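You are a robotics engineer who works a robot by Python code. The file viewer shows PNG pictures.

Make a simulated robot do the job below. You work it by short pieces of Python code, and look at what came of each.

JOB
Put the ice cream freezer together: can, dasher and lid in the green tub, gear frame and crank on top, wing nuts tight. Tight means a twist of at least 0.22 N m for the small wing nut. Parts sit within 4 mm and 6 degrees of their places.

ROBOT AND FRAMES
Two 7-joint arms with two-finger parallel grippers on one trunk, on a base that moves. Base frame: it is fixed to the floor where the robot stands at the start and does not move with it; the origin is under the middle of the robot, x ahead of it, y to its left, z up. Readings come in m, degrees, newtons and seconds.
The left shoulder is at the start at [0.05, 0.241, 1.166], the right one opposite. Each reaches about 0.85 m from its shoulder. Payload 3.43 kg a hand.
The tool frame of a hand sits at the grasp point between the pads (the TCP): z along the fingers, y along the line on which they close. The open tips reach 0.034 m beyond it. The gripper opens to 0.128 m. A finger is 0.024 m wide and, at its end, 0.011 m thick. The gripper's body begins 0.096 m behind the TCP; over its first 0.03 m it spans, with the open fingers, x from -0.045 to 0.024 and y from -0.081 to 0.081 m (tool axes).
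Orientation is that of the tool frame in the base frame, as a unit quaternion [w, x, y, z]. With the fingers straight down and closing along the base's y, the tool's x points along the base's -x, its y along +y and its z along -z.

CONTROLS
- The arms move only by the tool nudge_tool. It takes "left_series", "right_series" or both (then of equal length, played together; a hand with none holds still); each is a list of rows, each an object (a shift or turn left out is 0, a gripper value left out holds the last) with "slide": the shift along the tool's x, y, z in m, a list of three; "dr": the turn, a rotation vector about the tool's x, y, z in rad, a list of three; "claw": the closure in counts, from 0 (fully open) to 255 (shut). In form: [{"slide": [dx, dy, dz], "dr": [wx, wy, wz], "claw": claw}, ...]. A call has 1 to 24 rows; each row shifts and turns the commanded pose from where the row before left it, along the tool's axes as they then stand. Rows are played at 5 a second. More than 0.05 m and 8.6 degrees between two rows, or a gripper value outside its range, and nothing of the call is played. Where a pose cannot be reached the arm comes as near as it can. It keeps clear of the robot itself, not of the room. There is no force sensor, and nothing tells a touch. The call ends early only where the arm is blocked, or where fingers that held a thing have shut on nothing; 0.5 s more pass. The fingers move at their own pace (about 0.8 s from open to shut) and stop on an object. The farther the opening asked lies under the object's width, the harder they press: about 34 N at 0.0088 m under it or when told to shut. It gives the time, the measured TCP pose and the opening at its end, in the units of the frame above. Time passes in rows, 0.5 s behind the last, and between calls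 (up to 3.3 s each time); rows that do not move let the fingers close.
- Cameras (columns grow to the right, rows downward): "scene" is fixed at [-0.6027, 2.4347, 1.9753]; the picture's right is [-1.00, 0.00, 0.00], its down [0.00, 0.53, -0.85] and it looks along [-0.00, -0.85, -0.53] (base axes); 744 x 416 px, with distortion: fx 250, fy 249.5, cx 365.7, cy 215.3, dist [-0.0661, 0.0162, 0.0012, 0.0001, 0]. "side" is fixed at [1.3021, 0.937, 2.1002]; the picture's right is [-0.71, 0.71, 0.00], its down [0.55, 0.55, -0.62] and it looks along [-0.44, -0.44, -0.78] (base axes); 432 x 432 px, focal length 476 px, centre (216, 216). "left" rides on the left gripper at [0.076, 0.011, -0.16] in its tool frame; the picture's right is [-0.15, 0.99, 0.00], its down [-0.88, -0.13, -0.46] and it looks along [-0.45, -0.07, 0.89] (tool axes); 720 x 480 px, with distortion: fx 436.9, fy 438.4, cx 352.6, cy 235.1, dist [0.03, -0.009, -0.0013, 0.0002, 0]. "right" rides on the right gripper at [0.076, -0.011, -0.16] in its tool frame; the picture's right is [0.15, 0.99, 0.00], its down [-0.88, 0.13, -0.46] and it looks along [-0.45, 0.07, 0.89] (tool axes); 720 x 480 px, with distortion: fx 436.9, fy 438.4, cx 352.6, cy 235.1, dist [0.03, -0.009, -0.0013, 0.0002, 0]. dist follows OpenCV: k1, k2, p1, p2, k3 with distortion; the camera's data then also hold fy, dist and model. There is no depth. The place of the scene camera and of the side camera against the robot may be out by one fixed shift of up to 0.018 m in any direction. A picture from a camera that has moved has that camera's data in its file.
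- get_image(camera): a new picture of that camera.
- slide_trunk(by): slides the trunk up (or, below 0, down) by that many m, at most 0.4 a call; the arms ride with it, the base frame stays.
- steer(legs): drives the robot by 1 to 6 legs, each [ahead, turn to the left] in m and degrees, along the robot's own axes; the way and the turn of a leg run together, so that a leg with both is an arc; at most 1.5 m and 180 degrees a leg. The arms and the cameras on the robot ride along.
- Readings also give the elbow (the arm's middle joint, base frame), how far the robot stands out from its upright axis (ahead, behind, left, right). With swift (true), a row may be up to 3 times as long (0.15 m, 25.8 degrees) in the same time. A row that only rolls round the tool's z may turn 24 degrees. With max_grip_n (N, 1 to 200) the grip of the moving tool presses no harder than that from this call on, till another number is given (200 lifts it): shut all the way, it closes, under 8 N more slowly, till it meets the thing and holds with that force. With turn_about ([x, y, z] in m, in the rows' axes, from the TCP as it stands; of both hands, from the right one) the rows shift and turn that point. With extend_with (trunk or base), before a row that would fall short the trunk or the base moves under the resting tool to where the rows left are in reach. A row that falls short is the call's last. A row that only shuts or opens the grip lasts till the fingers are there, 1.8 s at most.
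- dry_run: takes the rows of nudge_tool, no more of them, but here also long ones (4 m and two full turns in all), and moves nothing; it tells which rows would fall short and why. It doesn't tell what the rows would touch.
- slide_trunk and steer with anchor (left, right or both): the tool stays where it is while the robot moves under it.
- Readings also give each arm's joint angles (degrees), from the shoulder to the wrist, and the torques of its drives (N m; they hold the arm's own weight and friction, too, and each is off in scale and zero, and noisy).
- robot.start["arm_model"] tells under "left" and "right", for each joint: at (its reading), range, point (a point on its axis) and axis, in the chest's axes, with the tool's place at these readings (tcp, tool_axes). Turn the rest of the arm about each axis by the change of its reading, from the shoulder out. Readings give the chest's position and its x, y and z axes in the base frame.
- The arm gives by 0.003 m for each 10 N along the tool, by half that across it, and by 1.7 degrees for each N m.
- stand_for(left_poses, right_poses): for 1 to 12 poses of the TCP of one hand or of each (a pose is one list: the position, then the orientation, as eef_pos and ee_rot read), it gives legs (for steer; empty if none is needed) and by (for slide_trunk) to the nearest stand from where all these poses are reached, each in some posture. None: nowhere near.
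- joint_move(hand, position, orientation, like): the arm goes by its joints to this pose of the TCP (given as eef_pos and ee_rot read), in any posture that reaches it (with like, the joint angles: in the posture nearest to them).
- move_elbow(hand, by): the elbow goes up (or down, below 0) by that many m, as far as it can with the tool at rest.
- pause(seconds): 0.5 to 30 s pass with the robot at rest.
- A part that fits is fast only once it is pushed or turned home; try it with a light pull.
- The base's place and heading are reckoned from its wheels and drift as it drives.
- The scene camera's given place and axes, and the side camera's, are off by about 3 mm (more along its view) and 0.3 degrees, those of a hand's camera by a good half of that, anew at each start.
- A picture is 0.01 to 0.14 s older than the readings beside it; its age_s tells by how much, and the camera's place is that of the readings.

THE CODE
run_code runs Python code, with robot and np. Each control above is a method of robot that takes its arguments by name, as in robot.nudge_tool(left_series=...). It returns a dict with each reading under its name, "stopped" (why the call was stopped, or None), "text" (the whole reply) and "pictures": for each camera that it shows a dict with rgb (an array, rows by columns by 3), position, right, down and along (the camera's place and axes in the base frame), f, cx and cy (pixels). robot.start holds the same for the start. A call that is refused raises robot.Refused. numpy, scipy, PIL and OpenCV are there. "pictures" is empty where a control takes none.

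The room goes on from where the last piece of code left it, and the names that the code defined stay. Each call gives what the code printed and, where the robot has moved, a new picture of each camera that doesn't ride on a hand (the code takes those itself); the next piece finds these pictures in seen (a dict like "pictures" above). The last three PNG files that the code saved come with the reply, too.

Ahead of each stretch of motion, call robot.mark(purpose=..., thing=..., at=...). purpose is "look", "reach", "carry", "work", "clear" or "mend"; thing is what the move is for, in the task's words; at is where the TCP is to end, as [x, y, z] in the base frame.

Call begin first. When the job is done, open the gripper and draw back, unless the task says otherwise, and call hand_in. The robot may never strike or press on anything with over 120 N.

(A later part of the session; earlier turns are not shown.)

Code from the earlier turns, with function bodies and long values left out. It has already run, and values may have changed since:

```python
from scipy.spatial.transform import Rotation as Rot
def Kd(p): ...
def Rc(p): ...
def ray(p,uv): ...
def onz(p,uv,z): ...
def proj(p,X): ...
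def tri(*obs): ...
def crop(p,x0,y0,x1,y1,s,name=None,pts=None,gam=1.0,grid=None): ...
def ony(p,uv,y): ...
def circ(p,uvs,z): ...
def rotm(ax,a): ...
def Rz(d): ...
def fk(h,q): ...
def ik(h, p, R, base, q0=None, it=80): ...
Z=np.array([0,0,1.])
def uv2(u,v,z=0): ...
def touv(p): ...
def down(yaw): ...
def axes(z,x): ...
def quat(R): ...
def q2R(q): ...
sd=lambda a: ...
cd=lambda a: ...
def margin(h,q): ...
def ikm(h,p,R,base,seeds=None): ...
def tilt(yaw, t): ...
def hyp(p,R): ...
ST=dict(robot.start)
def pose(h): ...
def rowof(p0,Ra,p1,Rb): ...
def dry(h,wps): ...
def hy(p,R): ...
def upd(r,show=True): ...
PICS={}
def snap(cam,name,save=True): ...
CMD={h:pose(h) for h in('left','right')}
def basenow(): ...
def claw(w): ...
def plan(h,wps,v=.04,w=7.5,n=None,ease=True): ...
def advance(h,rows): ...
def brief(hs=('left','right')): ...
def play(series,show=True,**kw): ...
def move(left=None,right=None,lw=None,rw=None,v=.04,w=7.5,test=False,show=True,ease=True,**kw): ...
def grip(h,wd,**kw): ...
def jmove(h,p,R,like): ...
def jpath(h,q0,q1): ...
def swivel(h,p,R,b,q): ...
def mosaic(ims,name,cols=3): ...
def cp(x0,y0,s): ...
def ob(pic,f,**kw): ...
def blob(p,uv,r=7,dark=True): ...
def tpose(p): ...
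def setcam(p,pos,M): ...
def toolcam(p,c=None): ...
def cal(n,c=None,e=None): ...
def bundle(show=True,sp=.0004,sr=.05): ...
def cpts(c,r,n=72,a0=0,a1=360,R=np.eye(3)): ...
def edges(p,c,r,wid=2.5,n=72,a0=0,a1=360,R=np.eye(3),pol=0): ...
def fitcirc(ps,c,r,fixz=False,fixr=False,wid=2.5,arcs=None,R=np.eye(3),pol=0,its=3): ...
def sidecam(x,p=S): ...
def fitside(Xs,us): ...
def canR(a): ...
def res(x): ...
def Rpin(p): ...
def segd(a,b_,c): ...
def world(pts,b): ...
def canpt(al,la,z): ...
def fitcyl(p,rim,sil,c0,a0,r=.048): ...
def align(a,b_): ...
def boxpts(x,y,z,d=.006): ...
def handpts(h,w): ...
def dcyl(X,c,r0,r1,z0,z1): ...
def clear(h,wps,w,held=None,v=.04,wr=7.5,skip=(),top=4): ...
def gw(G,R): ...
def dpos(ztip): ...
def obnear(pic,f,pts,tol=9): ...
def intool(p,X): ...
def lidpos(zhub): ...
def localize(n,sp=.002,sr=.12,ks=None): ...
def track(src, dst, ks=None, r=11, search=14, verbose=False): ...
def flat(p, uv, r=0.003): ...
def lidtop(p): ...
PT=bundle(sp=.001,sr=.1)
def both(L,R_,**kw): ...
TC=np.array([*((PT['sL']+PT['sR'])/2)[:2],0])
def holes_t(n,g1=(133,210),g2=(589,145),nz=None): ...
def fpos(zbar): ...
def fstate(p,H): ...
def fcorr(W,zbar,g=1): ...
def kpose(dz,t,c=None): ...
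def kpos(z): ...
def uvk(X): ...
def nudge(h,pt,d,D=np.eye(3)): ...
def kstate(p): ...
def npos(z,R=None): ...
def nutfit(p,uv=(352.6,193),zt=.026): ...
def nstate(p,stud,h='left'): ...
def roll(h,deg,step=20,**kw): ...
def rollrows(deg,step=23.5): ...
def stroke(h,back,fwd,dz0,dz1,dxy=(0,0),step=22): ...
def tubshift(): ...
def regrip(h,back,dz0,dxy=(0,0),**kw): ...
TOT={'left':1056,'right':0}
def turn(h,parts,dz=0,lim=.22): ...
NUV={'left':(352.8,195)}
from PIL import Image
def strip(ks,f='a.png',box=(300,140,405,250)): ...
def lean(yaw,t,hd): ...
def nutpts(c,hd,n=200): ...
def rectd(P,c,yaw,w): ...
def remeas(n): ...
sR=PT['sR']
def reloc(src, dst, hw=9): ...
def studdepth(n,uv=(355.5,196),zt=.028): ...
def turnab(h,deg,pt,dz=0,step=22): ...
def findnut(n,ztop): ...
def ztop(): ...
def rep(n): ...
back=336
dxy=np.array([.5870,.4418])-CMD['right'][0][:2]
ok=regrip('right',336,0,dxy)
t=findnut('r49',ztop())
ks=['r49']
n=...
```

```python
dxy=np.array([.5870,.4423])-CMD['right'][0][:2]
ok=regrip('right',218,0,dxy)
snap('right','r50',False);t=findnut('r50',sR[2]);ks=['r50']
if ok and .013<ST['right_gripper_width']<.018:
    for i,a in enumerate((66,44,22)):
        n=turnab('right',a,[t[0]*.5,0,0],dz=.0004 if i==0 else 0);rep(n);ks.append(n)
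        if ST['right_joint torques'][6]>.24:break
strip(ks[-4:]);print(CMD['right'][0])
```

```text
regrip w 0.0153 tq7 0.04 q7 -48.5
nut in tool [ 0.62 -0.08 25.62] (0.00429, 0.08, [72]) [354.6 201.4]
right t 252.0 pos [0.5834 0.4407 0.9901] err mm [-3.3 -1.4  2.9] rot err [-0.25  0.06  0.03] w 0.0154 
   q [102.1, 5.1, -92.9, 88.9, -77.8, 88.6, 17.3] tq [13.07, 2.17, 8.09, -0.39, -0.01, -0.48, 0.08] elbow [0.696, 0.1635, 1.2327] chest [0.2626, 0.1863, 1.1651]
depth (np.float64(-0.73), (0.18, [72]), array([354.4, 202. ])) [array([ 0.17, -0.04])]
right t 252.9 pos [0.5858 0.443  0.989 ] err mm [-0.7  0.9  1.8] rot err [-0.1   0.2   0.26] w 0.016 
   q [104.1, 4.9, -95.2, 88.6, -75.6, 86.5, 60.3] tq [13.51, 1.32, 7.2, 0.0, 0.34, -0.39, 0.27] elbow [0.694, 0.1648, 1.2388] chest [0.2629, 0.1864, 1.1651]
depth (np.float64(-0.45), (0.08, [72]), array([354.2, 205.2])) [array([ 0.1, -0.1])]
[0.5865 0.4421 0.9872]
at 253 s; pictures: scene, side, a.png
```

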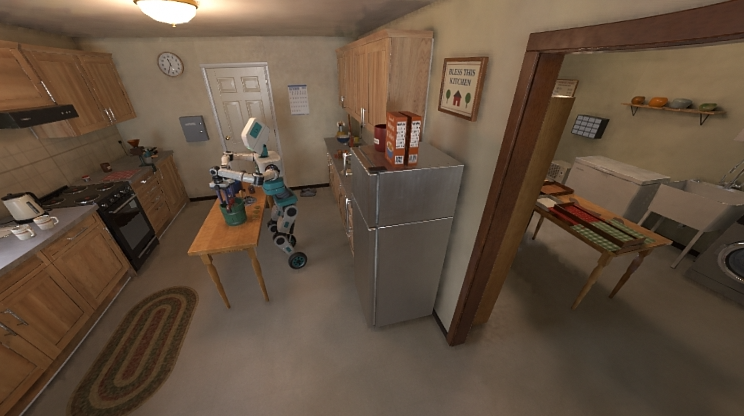

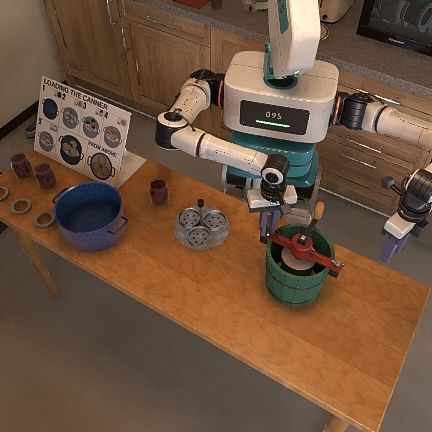

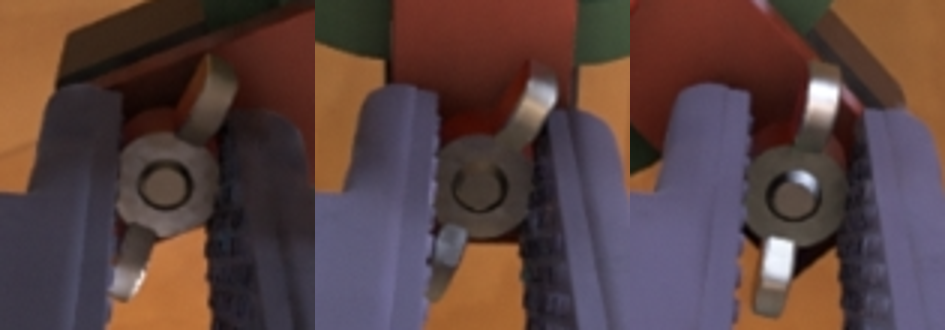

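```python
for a in (28,8,7,7,6):
    n=turnab('right',a,[-.0005,0,0]);ks.append(n);findnut(n,sR[2]-.001);rep(n)
    if ST['right_joint torques'][6]>.56 or ST['right_gripper_width']>.0175:break
strip(ks[-4:])
```

```text
right t 254.3 pos [0.5846 0.44   0.991 ] err mm [-2.1 -2.   3.8] rot err [-0.05  0.22  0.24] w 0.0151 
   q [105.8, 4.9, -97.0, 89.1, -74.0, 84.9, 88.3] tq [15.21, 2.46, 9.61, -0.44, 0.04, -0.05, 0.15] elbow [0.6925, 0.1621, 1.2513] chest [0.2636, 0.187, 1.1652]
nut in tool [-0.06  0.02 26.74] (0.00433, 0.11, [59]) [354.6 201.8]
depth (np.float64(-0.38), (0.02, [72]), array([354.6, 201.8])) [array([ 0.14, -0.1 ])]
right t 254.9 pos [0.5846 0.44   0.991 ] err mm [-2.1 -1.9  3.8] rot err [-0.04  0.23  0.64] w 0.0152 
   q [107.0, 4.8, -98.3, 89.1, -72.7, 83.6, 95.4] tq [14.2, 2.13, 8.25, -0.99, 0.21, -0.15, 0.49] elbow [0.6896, 0.1599, 1.2553] chest [0.2634, 0.187, 1.1651]
nut in tool [ 0.43 -0.08 25.39] (0.00432, 0.1, [72]) [354.5 202. ]
depth (np.float64(-0.41), (0.1, [72]), array([354.5, 202. ])) [array([ 0.13, -0.11])]
right t 255.4 pos [0.5847 0.44   0.991 ] err mm [-2.  -1.8  3.8] rot err [-0.03  0.34  1.17] w 0.0153 
   q [107.4, 4.8, -98.8, 89.2, -72.2, 83.1, 101.8] tq [15.34, 3.45, 7.61, -1.51, -0.25, 0.02, 0.64] elbow [0.6921, 0.1598, 1.2563] chest [0.2633, 0.1869, 1.165]
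nut in tool [ 0.11 -0.03 26.12] (0.0043, 0.0, [72]) [354.5 202. ]
depth (np.float64(-0.19), (0.1, [72]), array([354.5, 202. ])) [array([ 0.13, -0.11])]
at 255 s; pictures: scene, side, a.png
```

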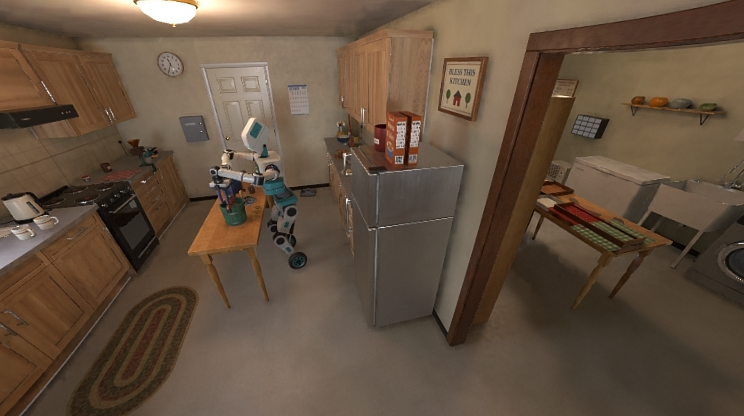

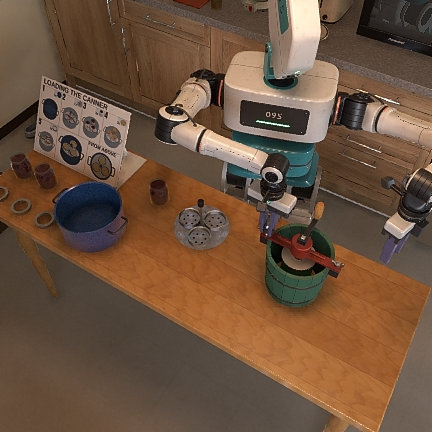

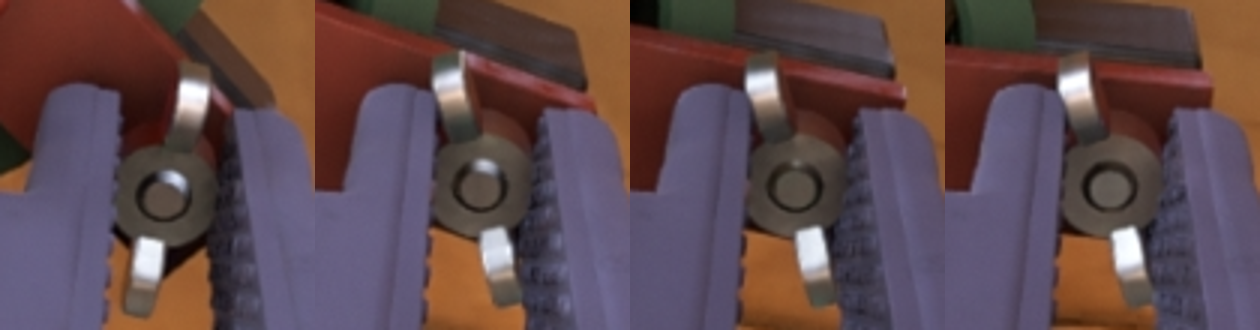

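```python
for i in range(3):
    r=upd(robot.pause(seconds=.5),False);p,R=pose('right')
    print(ST['right_joint torques'],ST['right_gripper_width'],round(np.degrees(Rot.from_matrix(R@CMD['right'][1].T).as_rotvec()[2]),2))
```

```text
[14.52, 3.25, 7.82, -2.21, -0.41, 0.23, 0.38] 0.0153 1.06
[14.57, 3.7, 7.78, -1.47, -0.69, 0.07, 0.55] 0.0153 0.93
[14.48, 3.2, 7.9, -1.91, -0.53, 0.24, 0.3] 0.0153 0.82
at 257 s; pictures: scene, side
```

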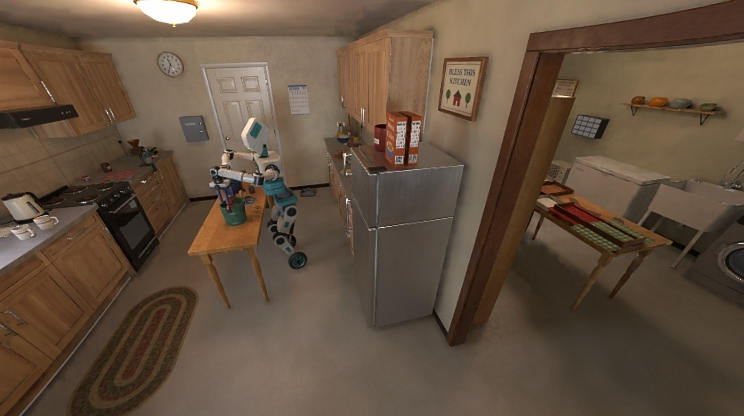

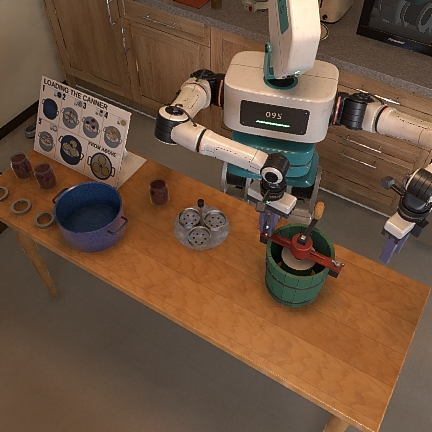

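```python
n=turnab('right',5,[0,0,0]);ks.append(n);rep(n);strip(ks[-4:])
```

```text
right t 257.4 pos [0.5848 0.4403 0.991 ] err mm [-1.9 -1.5  3.8] rot err [-0.36  0.21  1.  ] w 0.0153 
   q [107.7, 4.3, -99.2, 88.5, -71.6, 83.3, 106.5] tq [15.86, 3.1, 9.64, -1.87, -0.32, -0.57, 0.77] elbow [0.6872, 0.1651, 1.2569] chest [0.2635, 0.1868, 1.165]
depth (np.float64(-0.33), (0.1, [72]), array([354.5, 202.2])) [array([ 0.13, -0.11])]
at 257 s; pictures: scene, side, a.png
```

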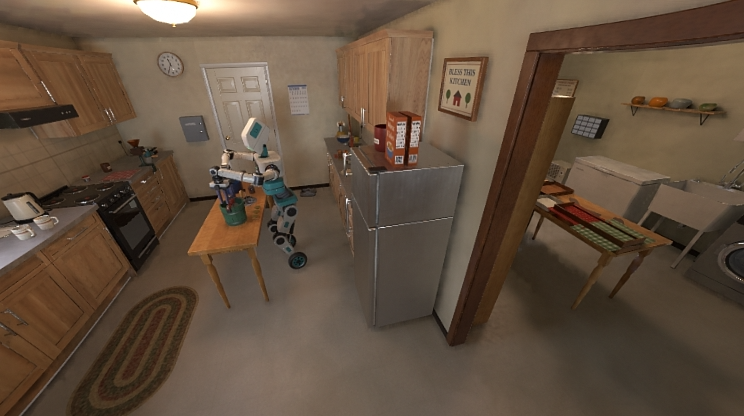

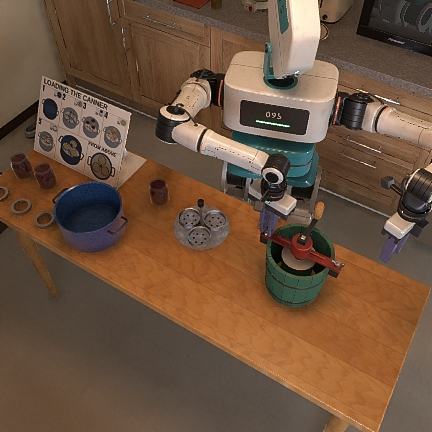

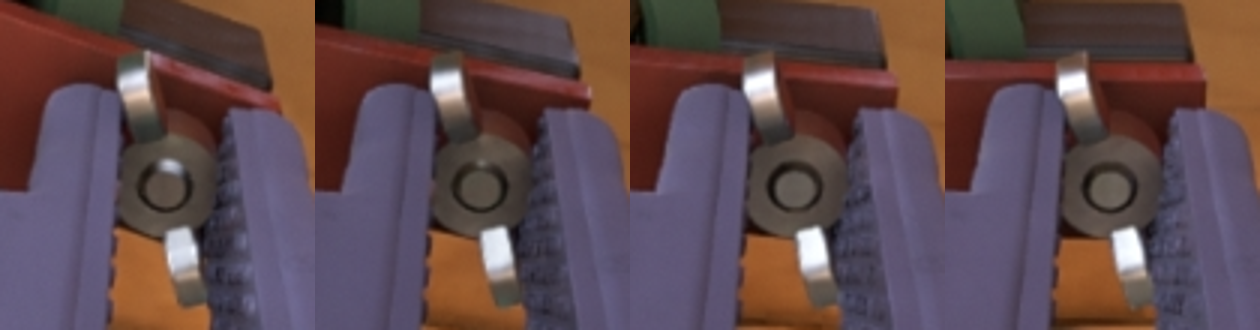

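```python
c0=CMD['right'][0];end=np.array([.62,.27,1.11])
robot.mark(purpose='clear',thing='right wing nut',at=[float(a) for a in end])
clear('right',[(c0+Z*.08,None),(end,None)],.036,skip=('sR','earR'))
ok=play({'right':[{'claw':claw(.036)}]+plan('right',[(c0+Z*.08,None)],v=.03)})
snap('right','r51',True)
if ok: move(right=[(end,None)],rw=.06)
snap('right','r52',True);snap('left','l61',True)
```

```text
9 rows [(('finger', 'tub'), (0.0193, 0)), (('finger', 'housing'), (0.0482, 0)), (('finger', 'lid'), (0.0539, 0)), (('finger', 'drive'), (0.0576, 0))]
right t 260.1 pos [0.586  0.442  1.0724] err mm [-0.7  0.2  5.2] rot err [-0.36  0.33  0.19] w 0.0367 
   q [114.4, 4.1, -93.4, 83.2, -65.3, 91.6, 104.6] tq [12.44, 2.62, 6.87, -0.9, 0.0, -0.15, 0.12] elbow [0.6741, 0.1563, 1.2924] chest [0.2634, 0.1869, 1.165]
right t 261.7 pos [0.618  0.2674 1.1155] err mm [-2.  -2.6  5.5] rot err [-0.13  0.22  0.19] w 0.0605 
   q [120.6, 36.0, -88.0, 113.4, -58.7, 98.0, 106.0] tq [10.74, -0.39, 6.24, -1.4, 0.09, -0.01, 0.12] elbow [0.7156, -0.009, 1.3011] chest [0.2634, 0.1869, 1.165]
at 262 s; pictures: scene, side, r51.png, r52.png, l61.png
```

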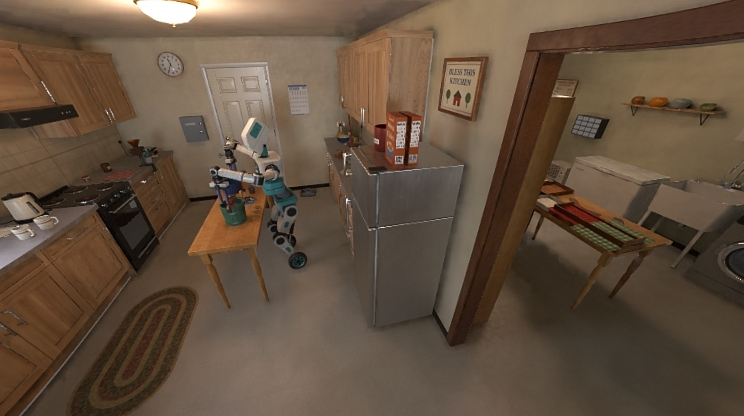

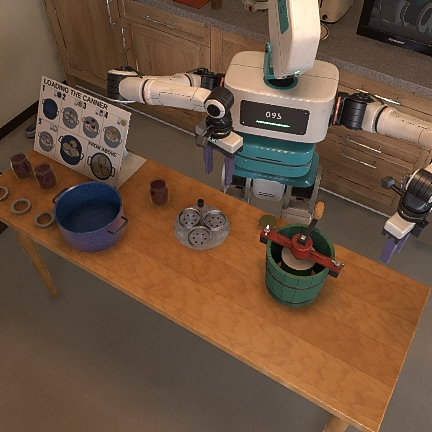

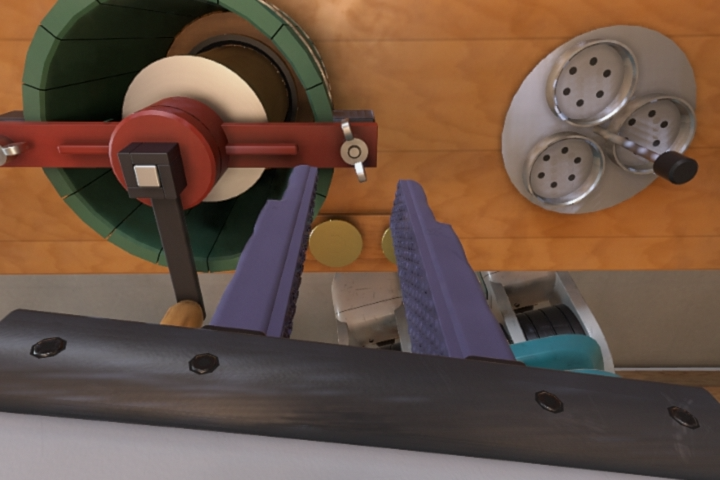

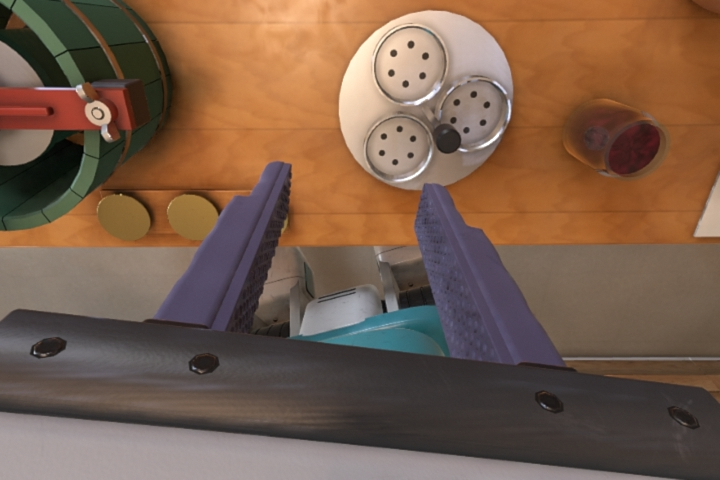

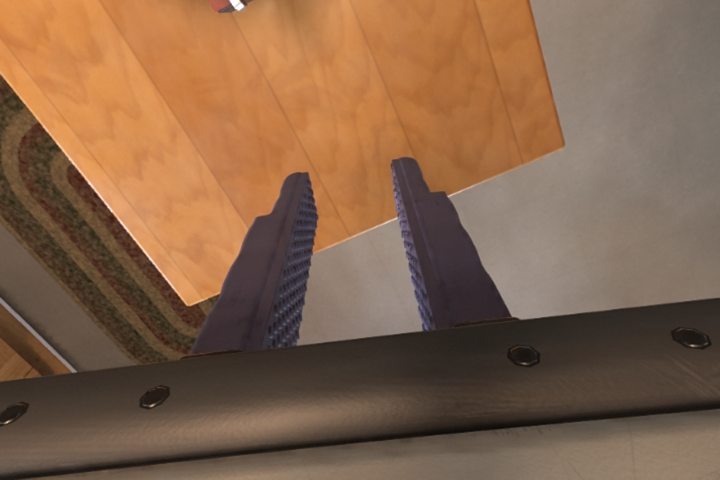

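```python
A=crop(PICS['r52'],50,65,160,155,6,None,gam=.7);B=crop(PICS['r51'],0,95,110,185,6,None,gam=.7)
Image.fromarray(np.hstack([A,B])).save('a.png')
s=snap('side','sE',False);s0=robot.start['pictures']['side']
Image.fromarray(np.vstack([crop(s0,0,120,380,330,3,None,gam=.8),crop(s,0,120,380,330,3,None,gam=.8)])).save('b.png')
p=cal('r51');crop(PICS['r51'],0,0,400,280,3,'c.png',proj(p,np.r_[[PT[k] for k in PT if k[0] in 'ks'],cpts([TC[0],TC[1],.92],.052),cpts([TC[0],TC[1],.986],.03),[[TC[0],TC[1],1.007]]]),gam=.7)
```

```text
at 262 s; pictures: a.png, b.png, c.png
```

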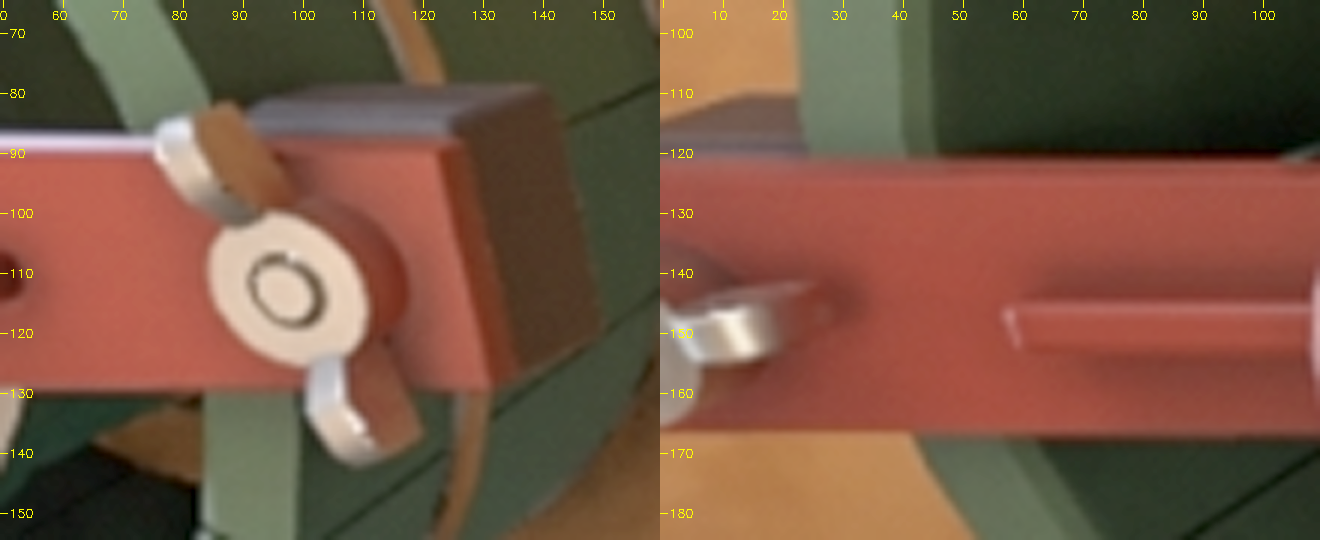

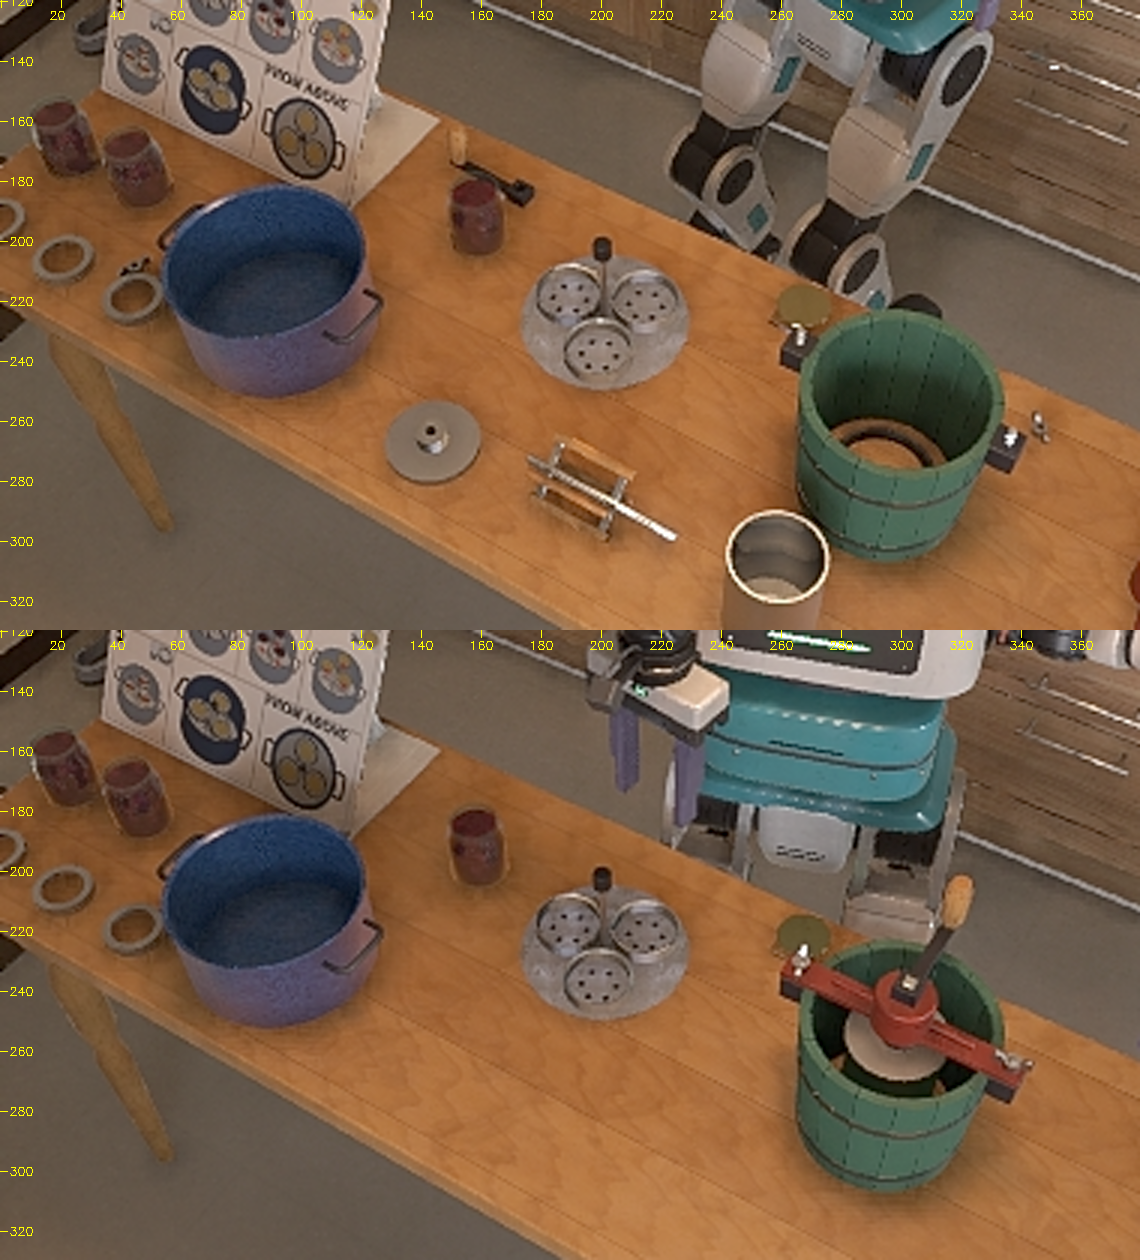

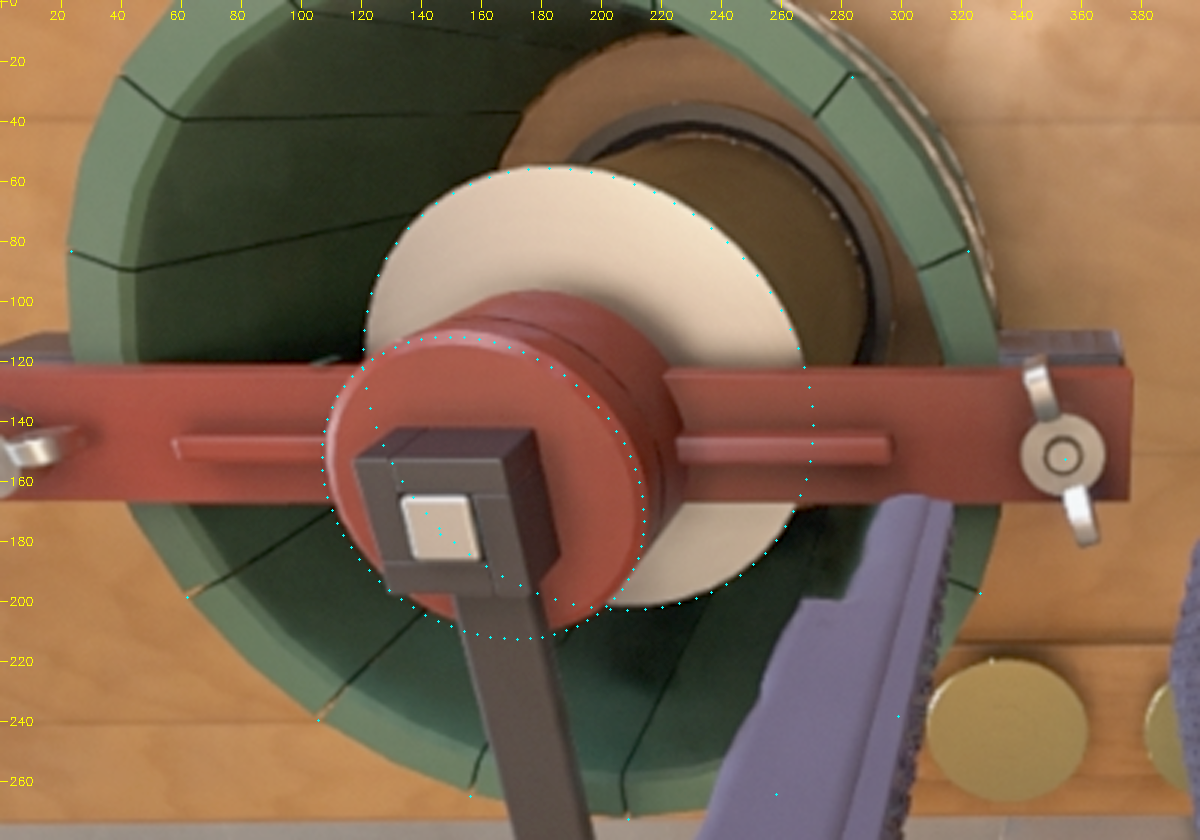

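Request:
hand_in()

```text
Handed in.
```

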